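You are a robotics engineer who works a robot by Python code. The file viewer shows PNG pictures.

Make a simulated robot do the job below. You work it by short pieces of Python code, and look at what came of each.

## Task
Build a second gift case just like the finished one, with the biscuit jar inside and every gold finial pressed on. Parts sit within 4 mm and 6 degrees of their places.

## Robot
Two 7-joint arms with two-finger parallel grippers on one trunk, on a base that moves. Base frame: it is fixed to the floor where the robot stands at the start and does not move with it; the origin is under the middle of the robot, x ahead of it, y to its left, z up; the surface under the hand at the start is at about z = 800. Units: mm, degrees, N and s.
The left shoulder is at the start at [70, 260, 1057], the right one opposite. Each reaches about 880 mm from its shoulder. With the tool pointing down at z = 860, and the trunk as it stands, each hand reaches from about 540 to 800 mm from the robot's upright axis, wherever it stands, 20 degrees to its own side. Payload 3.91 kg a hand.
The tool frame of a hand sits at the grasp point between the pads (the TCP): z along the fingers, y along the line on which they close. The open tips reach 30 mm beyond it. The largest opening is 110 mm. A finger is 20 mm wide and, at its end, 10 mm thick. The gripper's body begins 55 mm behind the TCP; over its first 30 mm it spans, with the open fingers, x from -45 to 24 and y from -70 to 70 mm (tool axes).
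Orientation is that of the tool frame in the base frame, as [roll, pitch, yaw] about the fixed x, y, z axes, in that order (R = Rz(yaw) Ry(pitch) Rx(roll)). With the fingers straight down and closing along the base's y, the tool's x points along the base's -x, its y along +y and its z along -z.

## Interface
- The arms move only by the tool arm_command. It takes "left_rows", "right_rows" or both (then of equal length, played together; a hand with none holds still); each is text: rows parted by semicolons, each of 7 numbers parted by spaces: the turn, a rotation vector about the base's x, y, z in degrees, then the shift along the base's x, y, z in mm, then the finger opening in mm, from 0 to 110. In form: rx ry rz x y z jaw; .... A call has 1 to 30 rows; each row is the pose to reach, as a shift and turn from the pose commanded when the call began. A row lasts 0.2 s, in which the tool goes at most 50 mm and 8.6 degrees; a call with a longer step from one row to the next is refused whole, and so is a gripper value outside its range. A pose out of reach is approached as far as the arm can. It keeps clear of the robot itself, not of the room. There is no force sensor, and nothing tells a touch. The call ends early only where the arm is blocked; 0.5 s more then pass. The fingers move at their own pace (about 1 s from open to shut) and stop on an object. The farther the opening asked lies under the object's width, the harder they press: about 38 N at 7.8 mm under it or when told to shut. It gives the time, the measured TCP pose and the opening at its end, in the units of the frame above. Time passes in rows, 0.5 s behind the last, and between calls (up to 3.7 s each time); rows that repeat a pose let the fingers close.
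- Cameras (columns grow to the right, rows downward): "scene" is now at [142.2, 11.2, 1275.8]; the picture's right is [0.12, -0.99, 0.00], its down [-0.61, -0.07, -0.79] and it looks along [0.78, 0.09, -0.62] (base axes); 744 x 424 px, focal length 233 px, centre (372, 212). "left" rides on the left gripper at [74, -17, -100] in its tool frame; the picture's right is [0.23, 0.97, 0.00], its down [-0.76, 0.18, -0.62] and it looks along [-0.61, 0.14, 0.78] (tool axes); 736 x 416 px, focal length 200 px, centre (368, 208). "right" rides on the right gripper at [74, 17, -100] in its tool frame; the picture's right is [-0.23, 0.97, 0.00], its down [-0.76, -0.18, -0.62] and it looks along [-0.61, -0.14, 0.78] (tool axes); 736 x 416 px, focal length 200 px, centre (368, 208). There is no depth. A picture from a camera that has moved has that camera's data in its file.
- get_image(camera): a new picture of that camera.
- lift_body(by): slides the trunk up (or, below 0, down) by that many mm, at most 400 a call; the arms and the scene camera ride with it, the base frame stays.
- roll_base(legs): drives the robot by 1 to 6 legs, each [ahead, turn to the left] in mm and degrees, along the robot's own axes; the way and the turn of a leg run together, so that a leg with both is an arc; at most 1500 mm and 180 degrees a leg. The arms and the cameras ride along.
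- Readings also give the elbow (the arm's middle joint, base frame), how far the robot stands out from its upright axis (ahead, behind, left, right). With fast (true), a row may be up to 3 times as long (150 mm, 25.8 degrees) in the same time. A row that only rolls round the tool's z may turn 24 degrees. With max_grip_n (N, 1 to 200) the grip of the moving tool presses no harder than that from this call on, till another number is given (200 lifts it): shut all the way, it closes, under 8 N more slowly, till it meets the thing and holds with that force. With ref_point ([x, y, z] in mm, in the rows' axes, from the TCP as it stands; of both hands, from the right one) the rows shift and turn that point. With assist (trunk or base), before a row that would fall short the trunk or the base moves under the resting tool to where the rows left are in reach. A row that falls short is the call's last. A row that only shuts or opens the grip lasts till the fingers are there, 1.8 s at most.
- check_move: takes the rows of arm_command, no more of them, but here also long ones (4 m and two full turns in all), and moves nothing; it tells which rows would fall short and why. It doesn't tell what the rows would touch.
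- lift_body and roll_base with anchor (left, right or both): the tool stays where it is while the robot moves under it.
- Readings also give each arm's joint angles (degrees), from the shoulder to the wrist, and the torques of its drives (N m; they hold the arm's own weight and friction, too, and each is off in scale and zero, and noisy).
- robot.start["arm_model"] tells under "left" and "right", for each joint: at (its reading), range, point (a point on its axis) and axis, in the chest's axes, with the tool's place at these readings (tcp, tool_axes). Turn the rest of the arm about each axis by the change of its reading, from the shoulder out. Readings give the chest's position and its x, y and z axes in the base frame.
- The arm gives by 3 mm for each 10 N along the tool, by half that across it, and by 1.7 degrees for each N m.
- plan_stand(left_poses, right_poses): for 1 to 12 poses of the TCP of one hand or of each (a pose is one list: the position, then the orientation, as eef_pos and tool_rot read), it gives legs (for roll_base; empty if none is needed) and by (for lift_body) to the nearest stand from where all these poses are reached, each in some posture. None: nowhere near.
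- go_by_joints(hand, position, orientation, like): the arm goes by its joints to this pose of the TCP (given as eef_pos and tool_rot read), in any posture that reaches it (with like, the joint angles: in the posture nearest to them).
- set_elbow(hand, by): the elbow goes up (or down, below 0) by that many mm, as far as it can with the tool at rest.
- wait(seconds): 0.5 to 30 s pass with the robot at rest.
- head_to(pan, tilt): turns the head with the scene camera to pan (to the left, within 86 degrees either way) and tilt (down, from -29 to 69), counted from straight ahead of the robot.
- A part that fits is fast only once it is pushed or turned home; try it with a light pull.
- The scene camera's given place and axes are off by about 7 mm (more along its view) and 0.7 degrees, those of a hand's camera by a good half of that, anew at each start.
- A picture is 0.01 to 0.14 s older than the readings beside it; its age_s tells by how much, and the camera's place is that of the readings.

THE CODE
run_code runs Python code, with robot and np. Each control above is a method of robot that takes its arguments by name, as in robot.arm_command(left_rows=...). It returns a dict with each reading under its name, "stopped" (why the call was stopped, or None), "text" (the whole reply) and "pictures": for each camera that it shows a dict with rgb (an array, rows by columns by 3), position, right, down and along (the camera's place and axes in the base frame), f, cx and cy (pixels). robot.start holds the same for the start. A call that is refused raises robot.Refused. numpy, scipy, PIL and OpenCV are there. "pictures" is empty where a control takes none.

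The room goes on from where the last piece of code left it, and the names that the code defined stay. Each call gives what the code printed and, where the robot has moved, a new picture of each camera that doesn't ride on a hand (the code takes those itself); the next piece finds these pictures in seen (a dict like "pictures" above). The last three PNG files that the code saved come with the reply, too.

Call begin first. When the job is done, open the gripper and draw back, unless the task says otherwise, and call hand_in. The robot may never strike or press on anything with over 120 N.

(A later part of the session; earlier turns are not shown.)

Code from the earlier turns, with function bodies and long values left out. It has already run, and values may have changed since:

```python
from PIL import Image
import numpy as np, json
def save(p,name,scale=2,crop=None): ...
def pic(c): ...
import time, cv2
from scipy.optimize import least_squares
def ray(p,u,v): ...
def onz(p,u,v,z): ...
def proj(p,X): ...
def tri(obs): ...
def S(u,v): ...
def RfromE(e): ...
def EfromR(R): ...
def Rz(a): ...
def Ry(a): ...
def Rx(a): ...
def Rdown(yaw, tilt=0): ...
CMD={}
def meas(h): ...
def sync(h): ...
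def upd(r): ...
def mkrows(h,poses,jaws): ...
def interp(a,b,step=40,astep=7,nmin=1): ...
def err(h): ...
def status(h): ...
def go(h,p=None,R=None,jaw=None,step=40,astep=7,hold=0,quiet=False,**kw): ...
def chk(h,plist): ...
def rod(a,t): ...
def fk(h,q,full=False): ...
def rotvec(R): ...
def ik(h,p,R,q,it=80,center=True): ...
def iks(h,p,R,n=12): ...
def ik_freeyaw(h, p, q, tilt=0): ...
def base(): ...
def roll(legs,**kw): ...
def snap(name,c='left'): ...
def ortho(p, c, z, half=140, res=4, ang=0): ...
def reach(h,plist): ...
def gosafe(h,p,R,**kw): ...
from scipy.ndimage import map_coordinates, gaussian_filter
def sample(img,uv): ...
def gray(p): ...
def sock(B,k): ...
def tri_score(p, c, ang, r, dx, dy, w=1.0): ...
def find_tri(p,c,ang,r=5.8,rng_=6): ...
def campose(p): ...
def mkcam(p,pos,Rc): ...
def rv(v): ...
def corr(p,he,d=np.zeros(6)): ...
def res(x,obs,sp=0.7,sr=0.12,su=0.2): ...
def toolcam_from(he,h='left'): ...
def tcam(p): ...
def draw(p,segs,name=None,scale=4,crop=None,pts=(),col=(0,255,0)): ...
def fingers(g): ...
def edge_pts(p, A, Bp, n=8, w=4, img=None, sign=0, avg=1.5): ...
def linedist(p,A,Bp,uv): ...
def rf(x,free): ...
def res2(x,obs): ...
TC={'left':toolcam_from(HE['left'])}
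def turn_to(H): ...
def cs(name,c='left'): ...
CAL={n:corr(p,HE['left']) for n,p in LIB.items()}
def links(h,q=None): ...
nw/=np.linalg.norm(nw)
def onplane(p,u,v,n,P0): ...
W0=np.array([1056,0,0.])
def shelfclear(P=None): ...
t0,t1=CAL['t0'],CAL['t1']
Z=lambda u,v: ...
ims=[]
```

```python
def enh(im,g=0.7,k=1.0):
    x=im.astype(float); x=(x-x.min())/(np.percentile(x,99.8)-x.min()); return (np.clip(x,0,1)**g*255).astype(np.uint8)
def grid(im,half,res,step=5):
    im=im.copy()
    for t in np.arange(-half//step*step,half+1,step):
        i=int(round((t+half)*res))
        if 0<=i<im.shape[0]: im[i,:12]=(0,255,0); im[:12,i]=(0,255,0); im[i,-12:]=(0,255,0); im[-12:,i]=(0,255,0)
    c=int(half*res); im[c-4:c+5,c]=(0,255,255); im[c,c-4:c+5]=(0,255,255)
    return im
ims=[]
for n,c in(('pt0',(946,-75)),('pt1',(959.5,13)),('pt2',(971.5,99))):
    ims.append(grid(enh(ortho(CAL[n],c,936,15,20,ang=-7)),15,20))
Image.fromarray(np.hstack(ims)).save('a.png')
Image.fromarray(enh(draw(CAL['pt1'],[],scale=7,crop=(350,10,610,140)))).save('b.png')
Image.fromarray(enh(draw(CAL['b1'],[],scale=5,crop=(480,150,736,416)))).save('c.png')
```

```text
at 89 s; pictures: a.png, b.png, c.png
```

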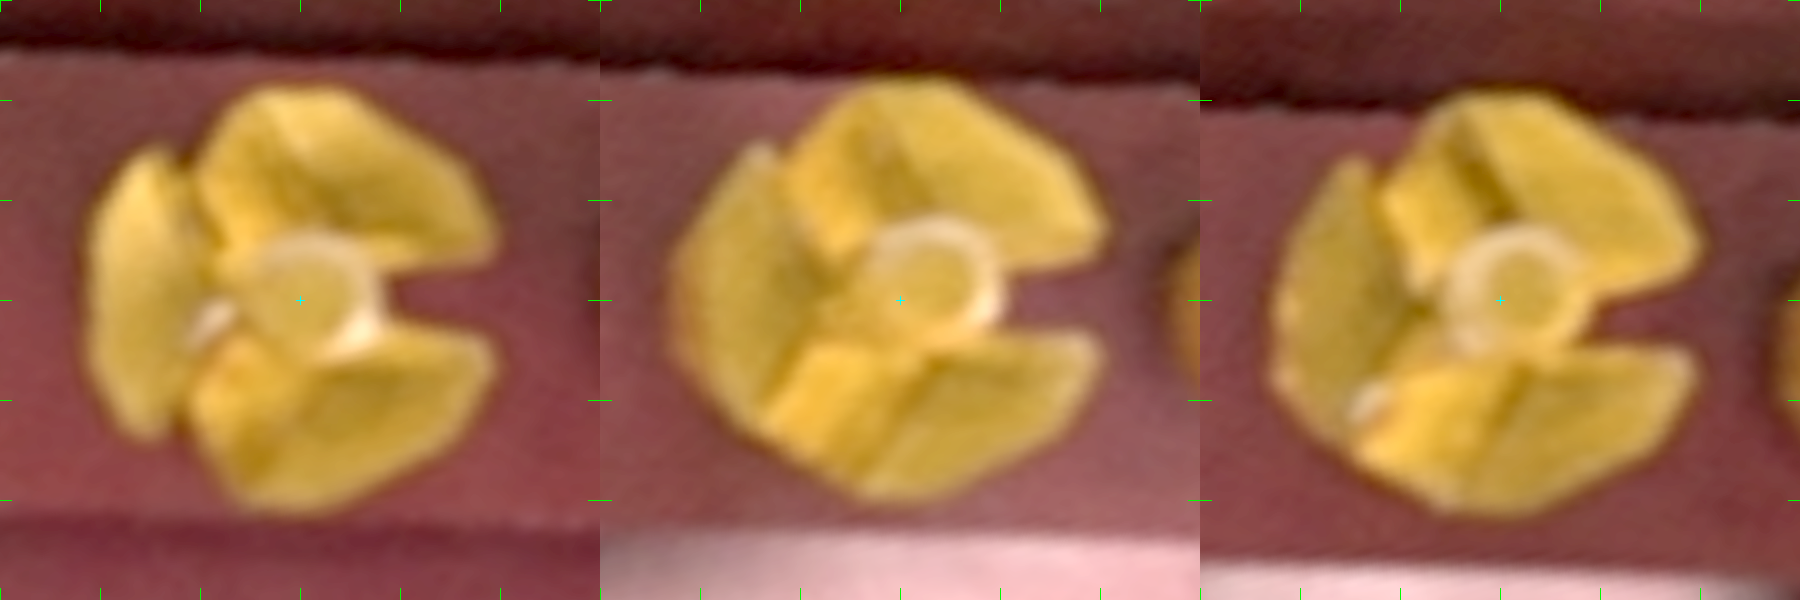

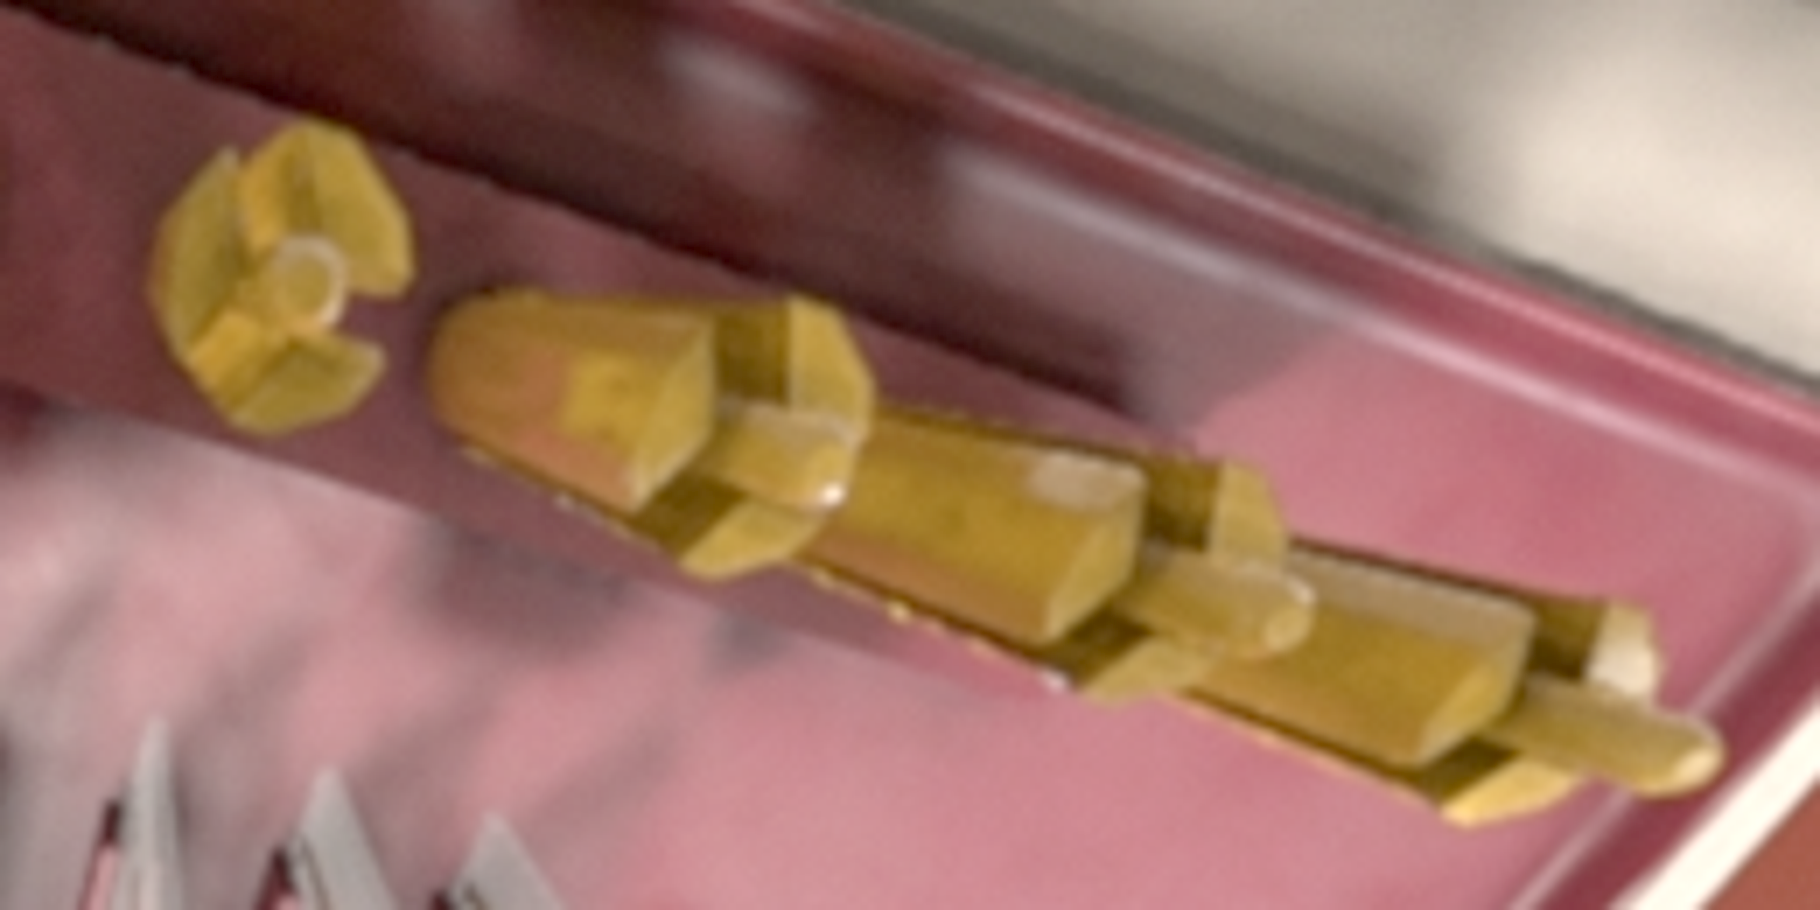

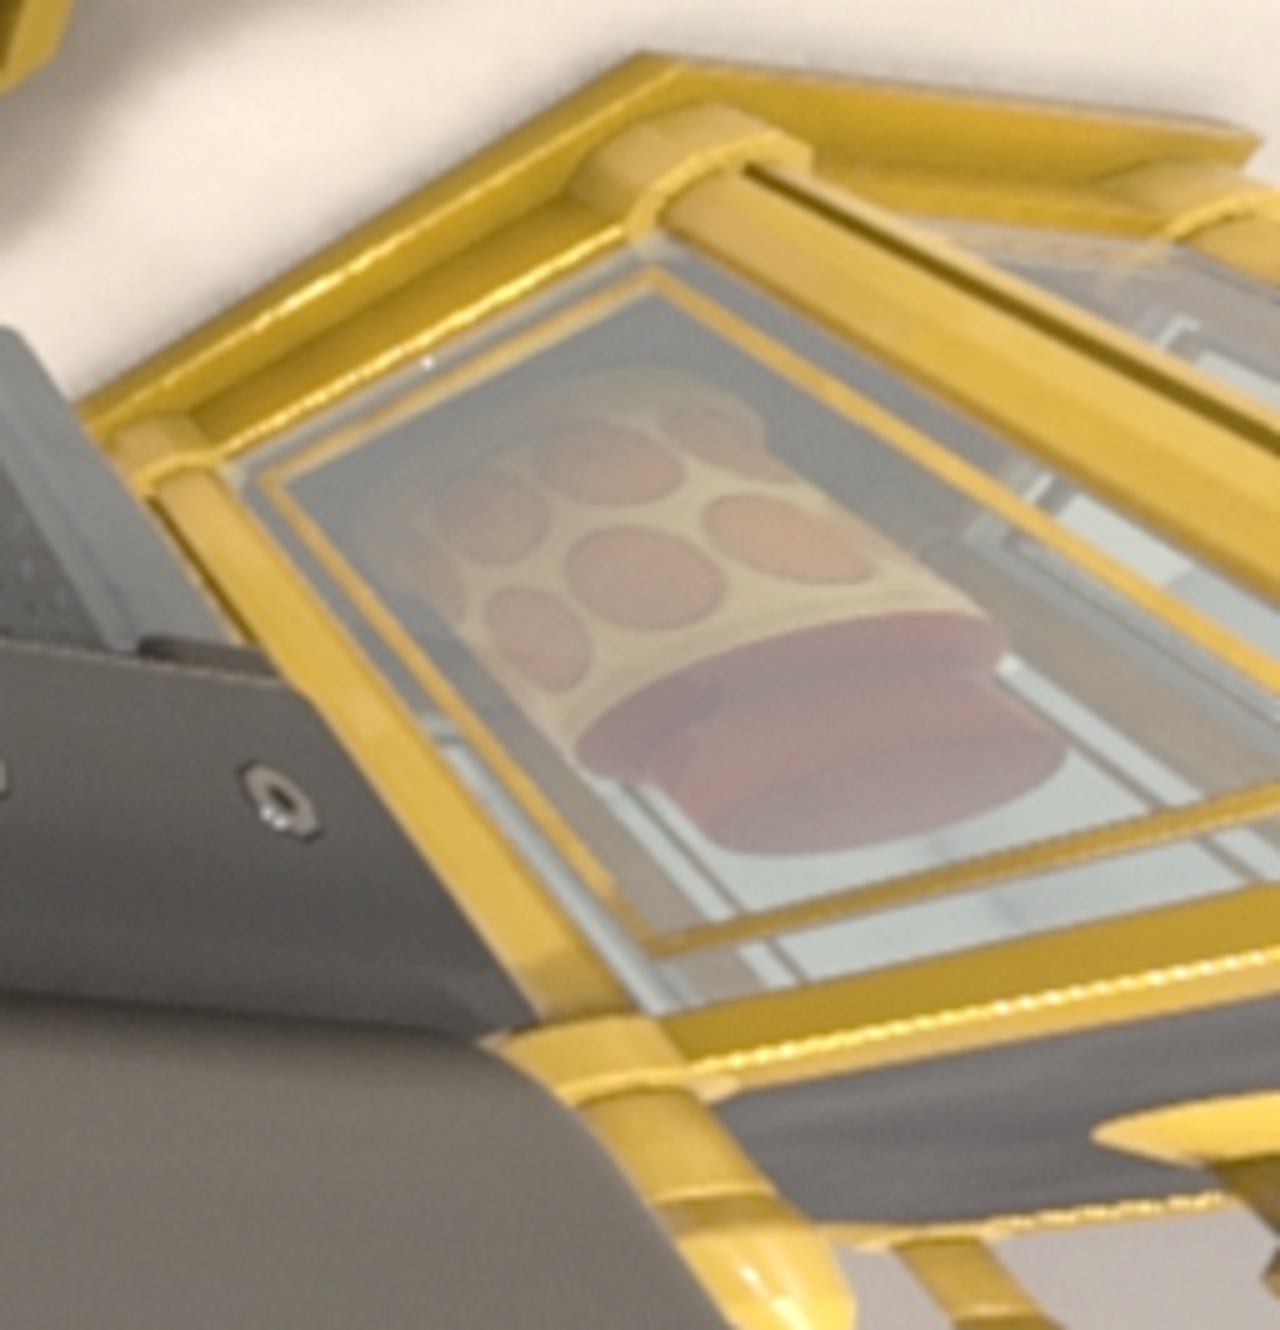

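```python
def yel(p):
    if 'y' not in p:
        x=p['rgb'].astype(float); p['y']=(x[...,1]-x[...,2])/(x[...,1]+x[...,2]+30)*200
    return p['y']
def circ(c,r,z,n=24,ph=0): 
    a=np.radians(np.linspace(0,360,n+1)+ph); return np.stack([c[0]+r*np.cos(a),c[1]+r*np.sin(a),np.full_like(a,z)],1)
ROW=-8.9
def rowpos(i,P0=(939.0,-118.5),sp=44.0): return np.array(P0)+i*sp*np.array([np.cos(np.radians(90+ROW)),np.sin(np.radians(90+ROW))])
def postsegs(c,zb=815,zt=933,zp=951):
    return [circ(c,10.6,zb),circ(c,10.6,zt),circ(c,3,zp-1)]
segs=sum([postsegs(rowpos(i)) for i in range(6)],[])
a=draw(CAL['pt0'],segs,scale=4,crop=(130,0,580,100)); b=draw(CAL['pt2'],segs,scale=4,crop=(286,10,736,160))
Image.fromarray(np.vstack([a,b])).save('a.png')
draw(CAL['t1'],segs,'b.png',7,(225,105,485,205));
```

```text
at 89 s; pictures: a.png, b.png
```

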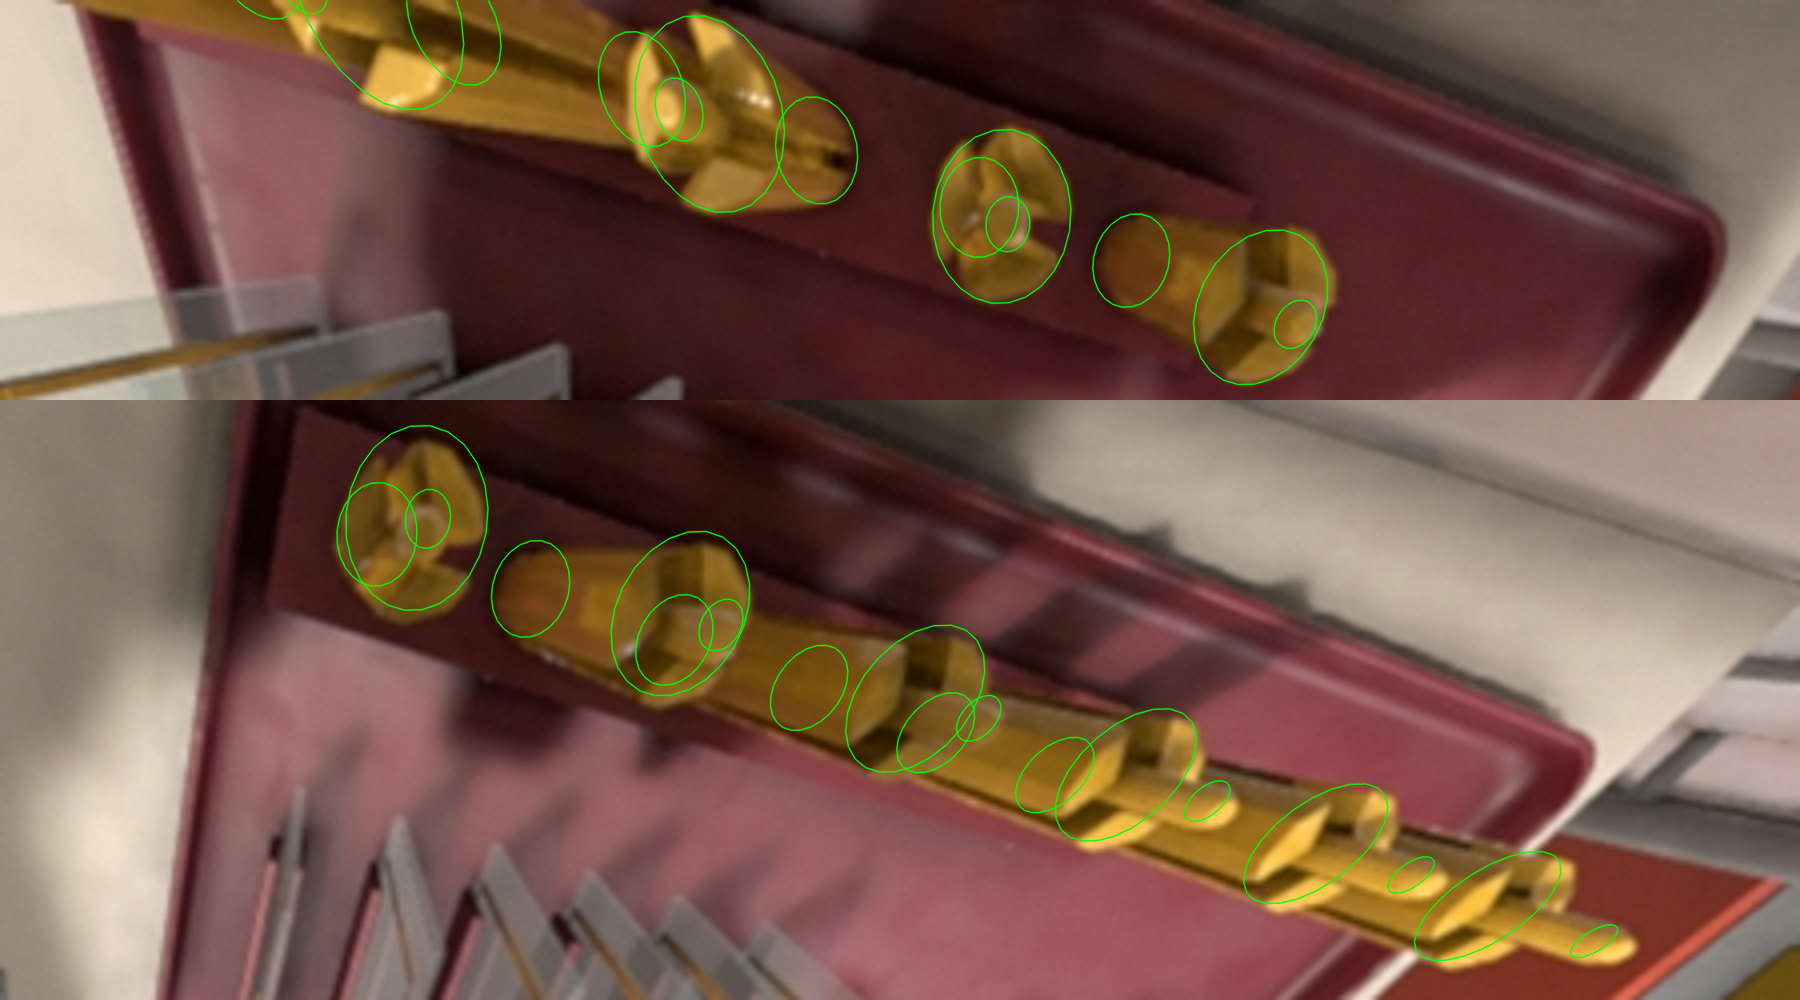

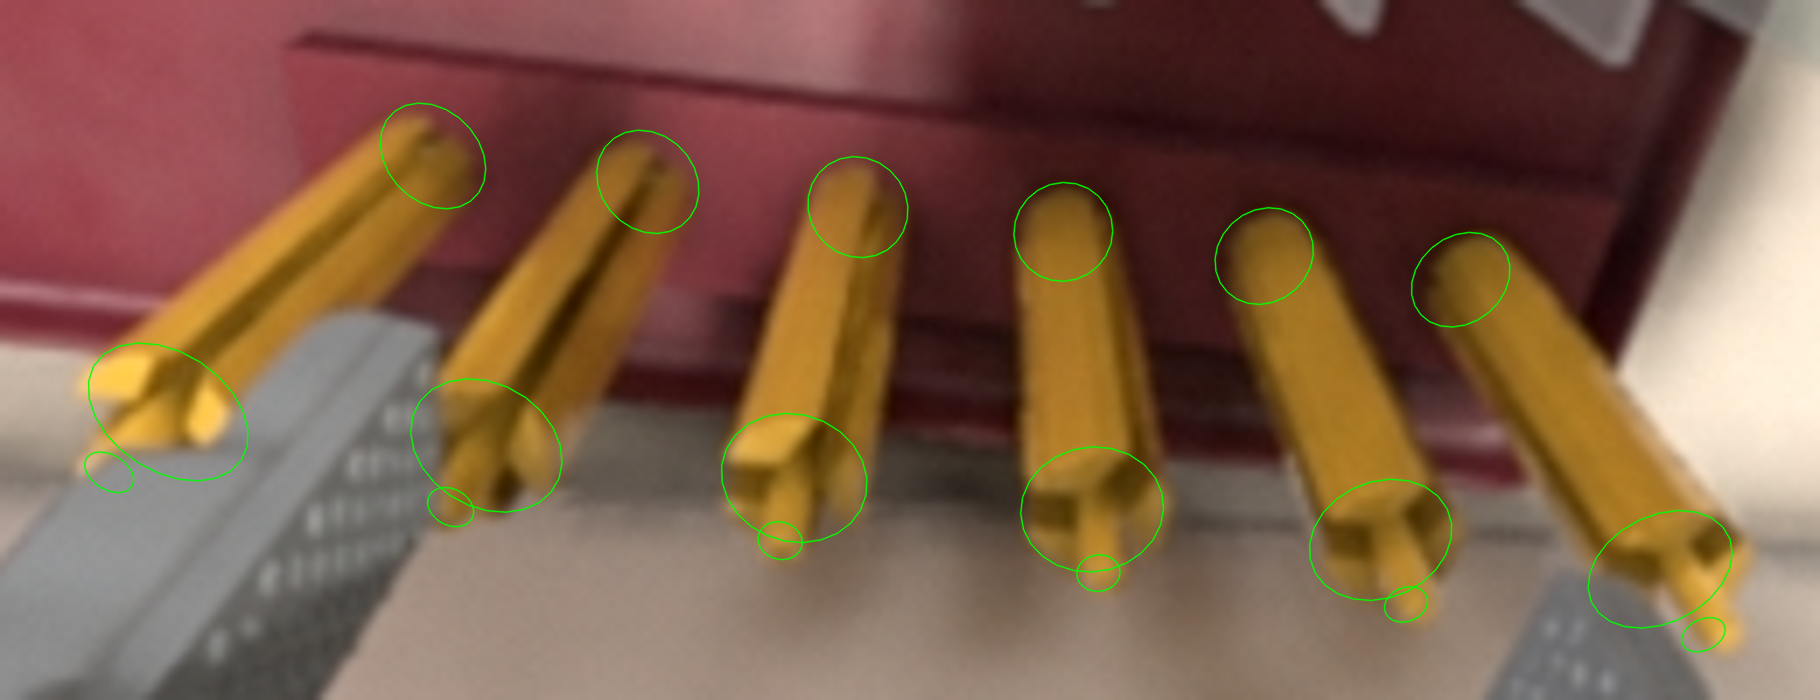

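```python
def bundle(model,x0,obs,sp=0.7,sr=0.12,su=0.4,verbose=True,prior=None):
    # obs: (viewname,key,u,v); model(x,key)->3D
    ns=sorted({o[0] for o in obs}); nx=len(x0)
    def f(x):
        D=x[nx:].reshape(-1,6); cams={n:corr(CAL[n],np.zeros(6),D[i]) for i,n in enumerate(ns)}
        out=[(proj(cams[n],model(x[:nx],k))-[u,v])/su for n,k,u,v in obs]
        return np.r_[np.ravel(out),(D[:,:3]/sp).ravel(),(D[:,3:]/sr).ravel(),prior(x[:nx]) if prior else []]
    so=least_squares(f,np.r_[x0,np.zeros(6*len(ns))],loss='soft_l1')
    sd=np.sqrt(np.diag(np.linalg.pinv(so.jac.T@so.jac)))[:nx]
    if verbose: print('x',so.x[:nx],'sd',sd,'rms',(so.fun[:2*len(obs)]*su).std().round(2)); print({n:so.x[nx+6*i:nx+6*i+3] for i,n in enumerate(ns)})
    return so.x[:nx],{n:corr(CAL[n],np.zeros(6),so.x[nx+6*i:nx+6*i+6]) for i,n in enumerate(ns)}
ob=[]
for k,u,v in[(0,1297,327),(1,1009,228),(2,665,108)]: ob.append(('pt0',k,130+u/4,v/4))
for k,u,v in[(5,428,532),(4,722,640),(3,985,730),(2,1218,808),(1,1428,882),(0,1617,948)]: ob.append(('pt2',k,286+u/4,10+(v-400)/4))
for k,u,v in[(2,783,545),(3,1103,575),(4,1417,608),(5,1724,635),(1,447,510)]: ob.append(('t1',k,225+u/7,105+v/7))
for k,u,v in[(3,307,283),(2,828,475),(1,1288,622),(0,1697,762)]: ob.append(('pt1',k,350+u/7,10+v/7))
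def mrow(x,k): return np.r_[x[:2]+k*x[3]*np.array([np.cos(np.radians(90+x[2])),np.sin(np.radians(90+x[2]))]),x[4]]
PR,cams=bundle(mrow,[939,-118.5,-8.9,44,955],ob)
segs=sum([postsegs(mrow(PR,i),819,935,PR[4]+1) for i in range(6)],[])
def postsegs(c,zb=819,zt=935,zp=955,r=10.2):
    return [circ(c,r,zb),circ(c,r,zt),circ(c,2.8,zp)]
segs=sum([postsegs(mrow(PR,i),819,935,PR[4]) for i in range(6)],[])
a=draw(cams['pt0'],segs,scale=4,crop=(130,0,580,100)); b=draw(cams['pt2'],segs,scale=4,crop=(286,10,736,160))
Image.fromarray(np.vstack([a,b])).save('a.png')
draw(cams['t1'],segs,'b.png',7,(225,105,485,205));
```

```text
x [ 939.11 -117.96   -8.53   44.04  953.23] sd [0.53 0.87 0.1  0.26 0.97] rms 0.45
{'pt0': array([-0.03, -0.08, -0.1 ]), 'pt1': array([-1.38, -0.34, -0.79]), 'pt2': array([0.23, 0.38, 0.45]), 't1': array([0.55, 0.05, 0.27])}
at 89 s; pictures: a.png, b.png
```

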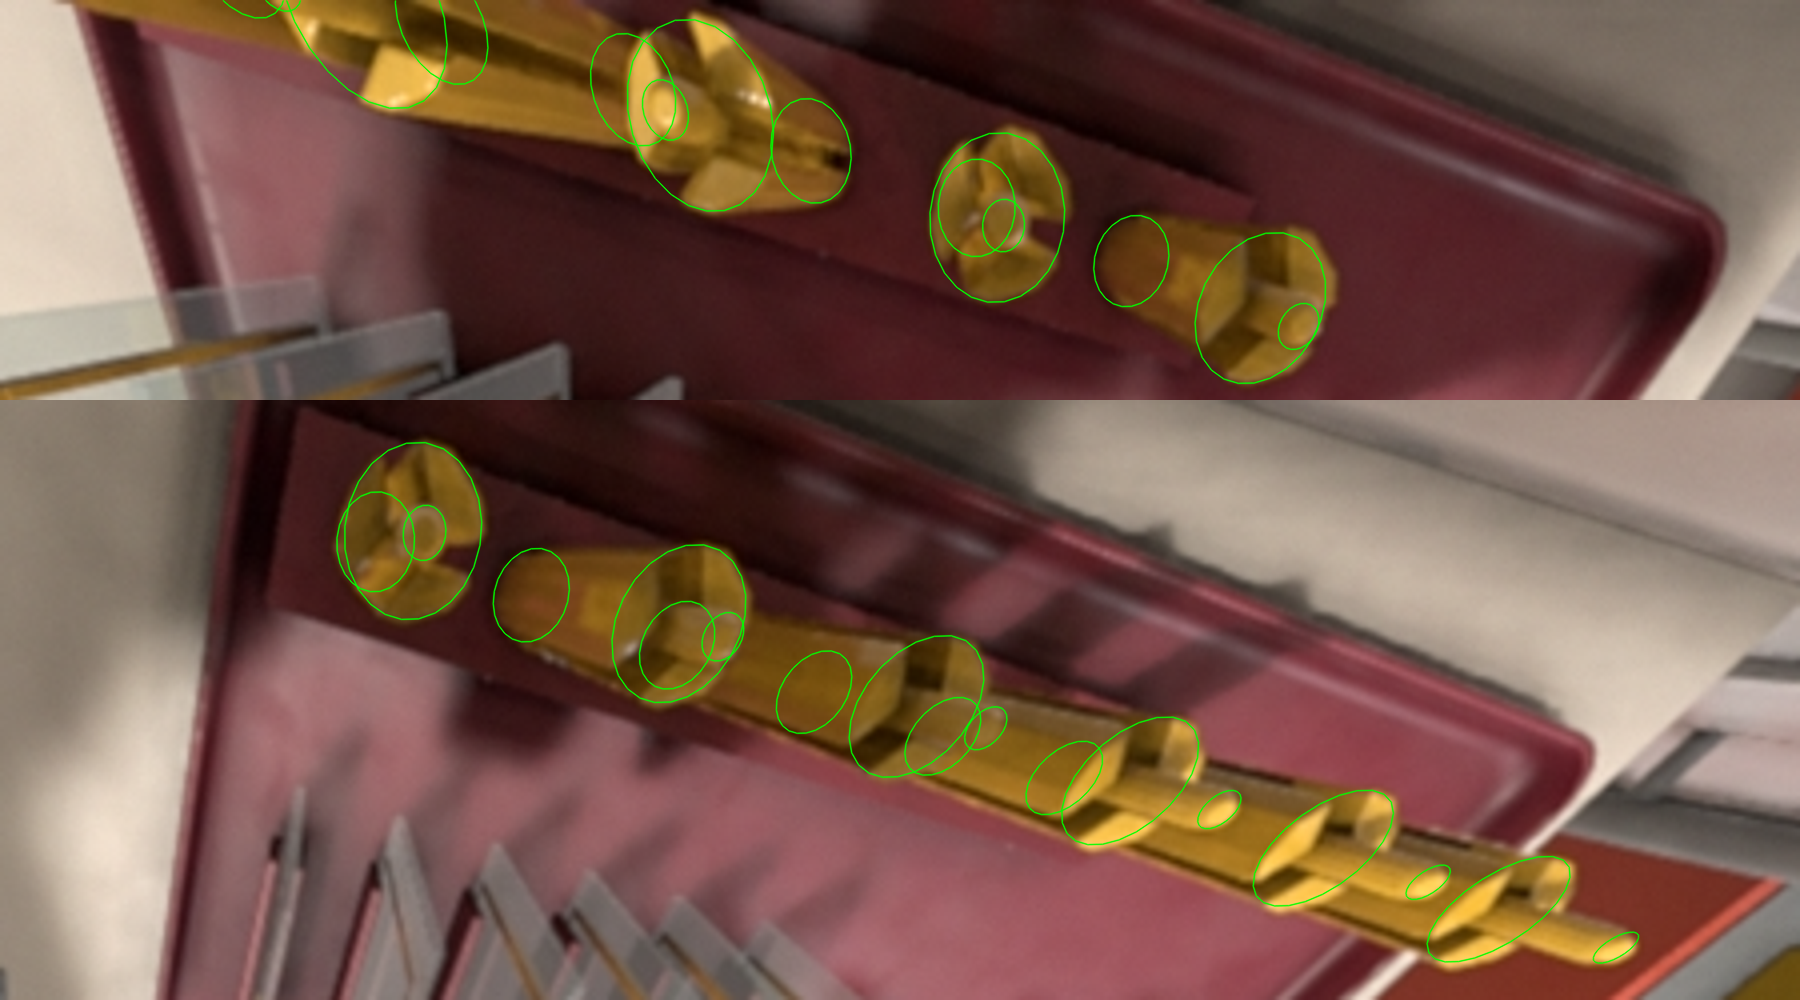

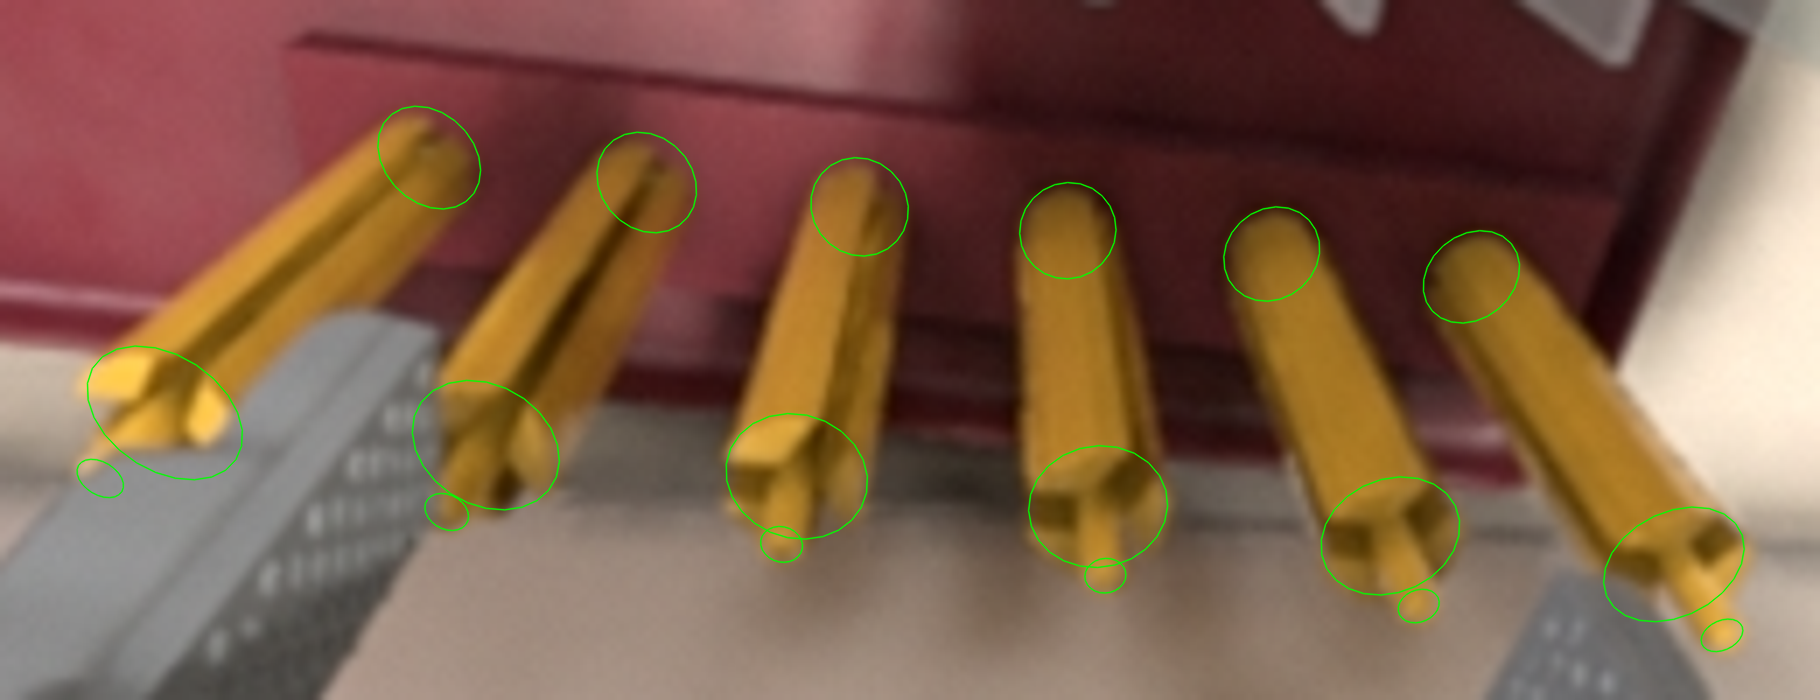

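```python
def search(p,img,P,T,pol,w,avg=1.2,sig=0.5):
    # P,T: Nx3 points and tangents; normal n = rot90(t); pol=+1: img rises along n, 0: any
    a=proj(p,P); t=proj(p,P+0.1*T)-a; t/=np.linalg.norm(t,axis=1)[:,None]; n=np.stack([-t[:,1],t[:,0]],1)
    s=np.arange(-w-1,w+1.01,.1)
    uv=a[:,None,None]+s[None,:,None,None]*n[:,None,None]+np.linspace(-avg,avg,5)[None,None,:,None]*t[:,None,None]
    pr=sample(img,uv).mean(2)
    d=gaussian_filter(pr,(0,sig*10),order=(0,1),mode='nearest')*10
    d=np.where(pol[:,None]==0,np.abs(d),d*pol[:,None])
    i=d[:,10:-10].argmax(1)+10; st=d[np.arange(len(i)),i]
    H,W=img.shape
    ok=(i>10)&(i<len(s)-11)&(a[:,0]>3)&(a[:,0]<W-3)&(a[:,1]>3)&(a[:,1]<H-3)
    return a+s[i][:,None]*n,n,st*ok
def inward(p,P,T,I):
    # polarity so that the image value is high on the side of direction I
    a=proj(p,P); t=proj(p,P+0.1*T)-a; n=np.stack([-t[:,1],t[:,0]],1); return np.sign(((proj(p,P+0.1*I)-a)*n).sum(1))
def fitmodel(p,model,x0,img,ws=(5,2.5,1.5),thr=4,prior=None,mask=None,fs=0.3):
    x=np.array(x0,float)
    for w in ws:
        P,T,I=model(x); pol=inward(p,P,T,I)
        uv,n,st=search(p,img,P,T,pol,w); ok=st>thr
        if mask is not None: ok&=mask(P)
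        f=lambda x:np.r_[((proj(p,model(x)[0][ok])-uv[ok])*n[ok]).sum(1),prior(x) if prior else []]
        so=least_squares(f,x,loss='cauchy',f_scale=max(fs,w/5)); x=so.x
    r=so.fun[:ok.sum()]
    return x,dict(uv=uv[ok],r=r,n=int(ok.sum()),N=len(ok),mad=float(np.median(np.abs(r))),P=model(x)[0],ok=ok)
def showfit(p,info,name=None,scale=6,crop=None,segs=(),pad=15):
    uv=info['uv']
    if crop is None:
        crop=(max(0,uv[:,0].min()-pad),max(0,uv[:,1].min()-pad),min(736,uv[:,0].max()+pad),min(416,uv[:,1].max()+pad))
    crop=tuple(int(c) for c in crop)
    im=draw(p,segs,scale=scale,crop=crop)
    for q,r in zip(uv,info['r']):
        cv2.circle(im,tuple(np.round(((q-crop[:2])*scale-.5)*16).astype(int).tolist()),24,(0,0,255) if abs(r)<.6 else (255,0,0),-1,cv2.LINE_AA,4)
    for q in proj(p,info['P']):
        cv2.circle(im,tuple(np.round(((q-crop[:2])*scale-.5)*16).astype(int).tolist()),14,(0,255,0),-1,cv2.LINE_AA,4)
    if name: Image.fromarray(im).save(name)
    return im
def cylsil(cam,c,r,zs,zend=None,endsign=-1,nend=9,arc=55):
    # vertical cylinder (axis along z) seen from cam: both sides and the near arc of one end
    d=cam[:2]-c; L=np.linalg.norm(d); a0=np.arctan2(d[1],d[0]); b=np.arccos(min(1,r/L)); P=[];T=[];I=[]
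    for s_ in(1,-1):
        e=np.array([np.cos(a0+s_*b),np.sin(a0+s_*b)])
        for z in zs: P.append([*(c+r*e),z]);T.append([0,0,1]);I.append([*(-e),0])
    if zend is not None:
        for a in a0+np.radians(np.linspace(-arc,arc,nend)):
            e=np.array([np.cos(a),np.sin(a)]); P.append([*(c+r*e),zend]);T.append([-e[1],e[0],0]);I.append([*(-e),0])
    return np.array(P,float),np.array(T,float),np.array(I,float)
YP=-8.5
go('left',p=(900,100,1005),R=Rdown(-100),astep=8,jaw=31)
go('left',p=(900,100,1005),R=Rdown(YP),astep=8)
c=mrow(PR,5); print(c)
gosafe('left',(c[0],c[1],992),Rdown(YP)); print(shelfclear())
a=cs('h5'); draw(a,sum([postsegs(mrow(PR,i),822,935,953.5) for i in range(6)],[]),'a.png',7,(240,60,490,230));
```

```text
left pos [900.3, 102.3, 1005.3] err [0.3 2.3 0.3] [-0.05 -0.3   0.1 ] gap 31.6 q [105.2, 65.7, -118.9, 83.4, -75.6, 7.7, 64.8] stop None
left pos [897.4, 99.2, 1005.7] err [-2.6 -0.8  0.7] [ 0.3  -0.04  0.3 ] gap 31.6 q [103.7, 65.6, -116.6, 83.2, -77.0, 7.1, 156.4] stop None
[971.77  99.82 953.23]
left pos [970.6, 98.9, 990.5] err [-1.17 -0.92 -1.5 ] [0.33 0.15 0.2 ] gap 31.6 q [98.8, 57.6, -119.5, 56.9, -74.1, 15.8, 139.4] stop None
41
at 95 s; pictures: scene, a.png
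```

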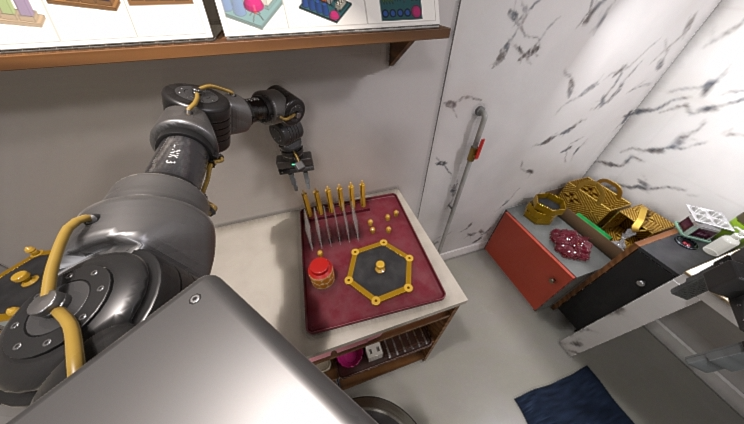

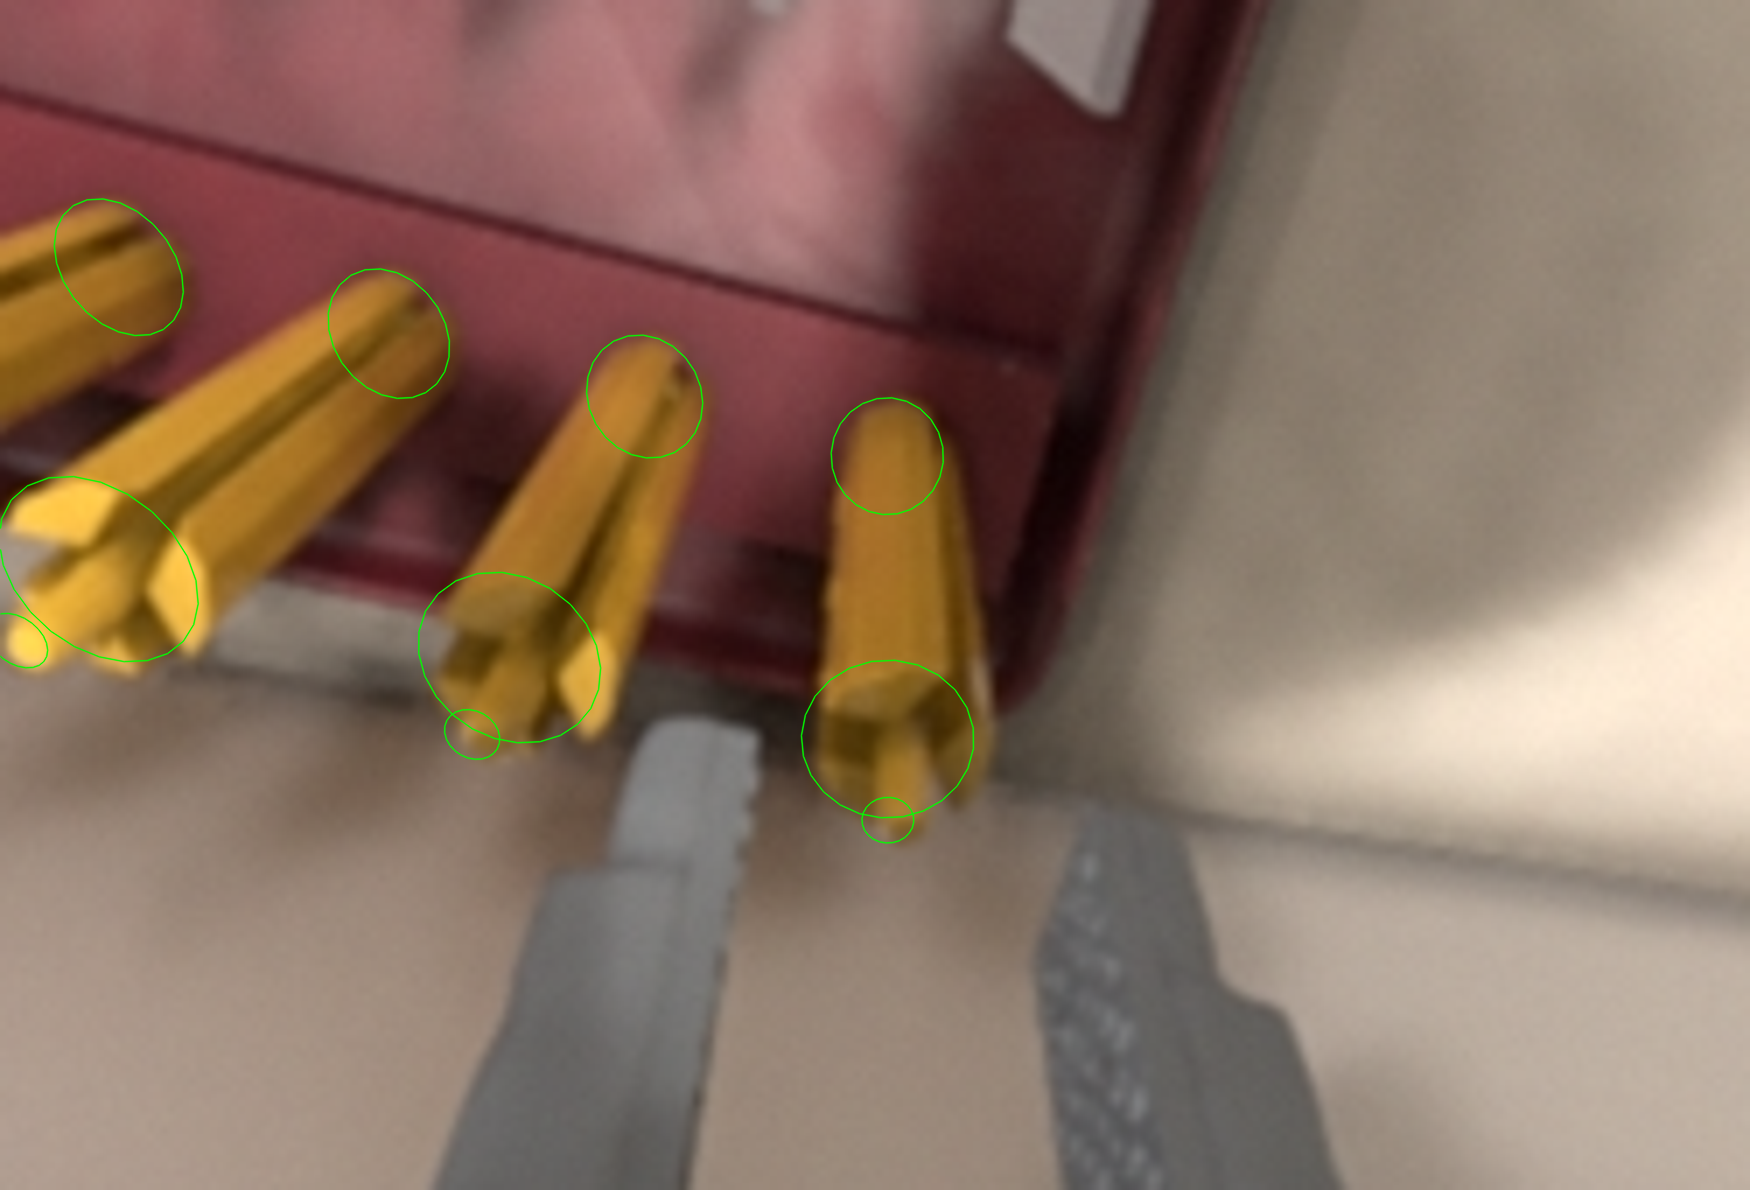

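```python
def toolof(p):
    pos,Rc=campose(p); t,Rt=TC[p['cam']]; R=Rc@Rt.T; return pos-R@t,R
def fitpost(p,c0,zlo=830,zhi=925,zb=822,r=10.0,ws=(5,2.5,1.5)):
    m=lambda x:cylsil(p['position'],x[:2],x[2],np.linspace(zlo,zhi,16),zb+x[3])
    return fitmodel(p,m,[*c0[:2],r,0],yel(p),ws=ws,prior=lambda x:[(x[2]-r)/.3,x[3]/50])
def fitpost(p,c0,zlo=830,zhi=925,zb=822,r=10.0,ws=(5,2.5,1.5)):
    m=lambda x:cylsil(p['position'],x[:2],x[2],np.linspace(zlo,zhi,16),zb)
    return fitmodel(p,m,[*c0[:2],r],yel(p),ws=ws,prior=lambda x:[(x[2]-r)/1])
x,inf=fitpost(a,c); tp,tR=toolof(a); print(x,inf['n'],inf['mad'],'tool',tp,'offset in world',x[:2]-tp[:2])
showfit(a,inf,'a.png',8)
def nudge(h,d,**kw): return go(h,p=CMD[h][0]+np.array(d,float),**kw)
d=x[:2]-tp[:2]
go('left',p=CMD['left'][0]+[d[0],d[1],-32],step=15)
a=cs('h5b'); x,inf=fitpost(a,x,zhi=900); tp,tR=toolof(a); print(x,inf['n'],inf['mad'],'tool',tp,'offset in world',x[:2]-tp[:2])
showfit(a,inf,'b.png',8,pad=40);
```

```text
[972.24 100.36  10.42] 39 0.17411365899068315 tool [969.72 101.16 992.77] offset in world [ 2.52 -0.8 ]
left pos [972.9, 99.8, 960.7] err [-1.39  0.78  0.7 ] [ 0.3  -0.04  0.1 ] gap 31.6 q [96.3, 56.4, -123.2, 55.7, -68.5, 18.1, 140.9] stop None
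[970.29  98.09  10.08] 40 0.1993282524134543 tool [972.36 100.37 960.3 ] offset in world [-2.07 -2.29]
at 96 s; pictures: scene, a.png, b.png
```

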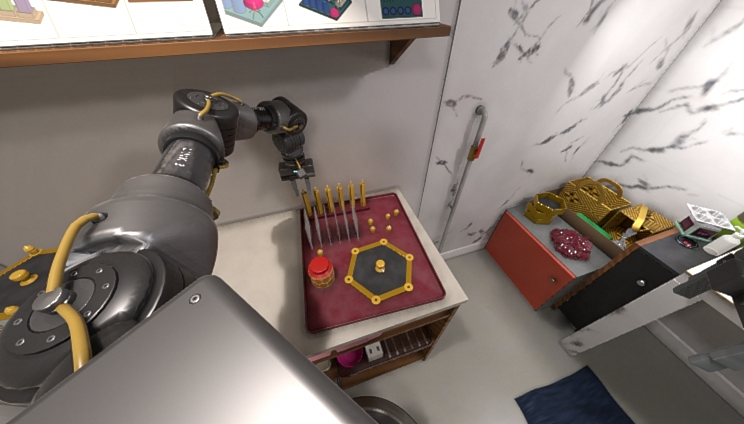

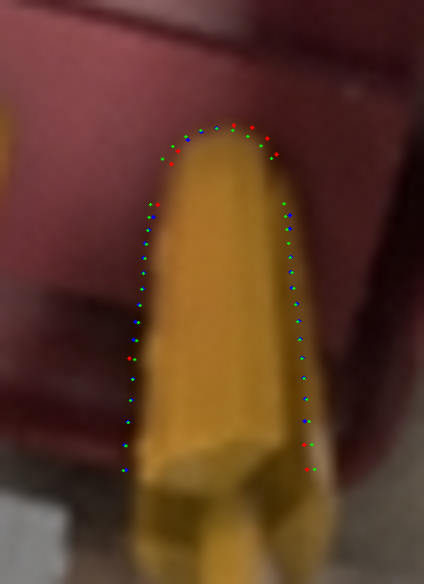

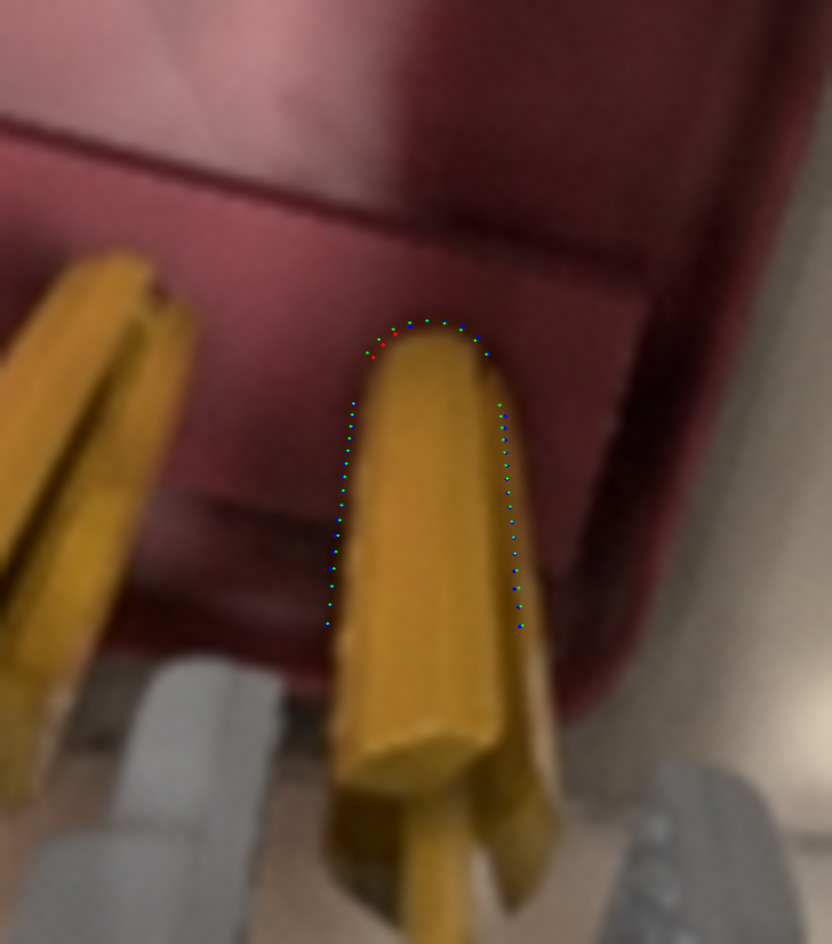

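```python
def grn(p):
    if 'gr' not in p: p['gr']=np.sqrt(p['rgb'].astype(float)@[.3,.59,.11])*16
    return p['gr']
def fitmodel(p,model,x0,img,ws=(5,2.5,1.5),thr=4,prior=None,mask=None,fs=0.3,sign=1):
    x=np.array(x0,float)
    for w in ws:
        P,T,I=model(x); pol=inward(p,P,T,I)*sign
        uv,n,st=search(p,img,P,T,pol,w); ok=st>thr
        if mask is not None: ok&=mask(P)
        f=lambda x:np.r_[((proj(p,model(x)[0][ok])-uv[ok])*n[ok]).sum(1),prior(x) if prior else []]
        so=least_squares(f,x,loss='cauchy',f_scale=max(fs,w/5)); x=so.x
    r=so.fun[:ok.sum()]
    return x,dict(uv=uv[ok],r=r,n=int(ok.sum()),N=len(ok),mad=float(np.median(np.abs(r))),P=model(x)[0],ok=ok)
ims=[]
for n in('h5','h5b'):
    a=CAL[n]; tp,tR=toolof(a)
    segs=postsegs(tp,822,935,953.5,10)
    P,_,_=cylsil(a['position'],tp[:2],10,[822,935]); segs+=[P[:2],P[2:]]
    ims.append(draw(a,segs,scale=9,crop=(325,100,420,205)))
Image.fromarray(np.hstack(ims)).save('a.png')
Image.fromarray(np.hstack([np.array(Image.fromarray((np.clip(grn(CAL[n])*1.3,0,255)).astype(np.uint8)).crop((325,100,420,205)).resize((855,945),Image.BICUBIC)) for n in('h5','h5b')])).save('b.png')
```

```text
at 96 s; pictures: a.png, b.png
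```

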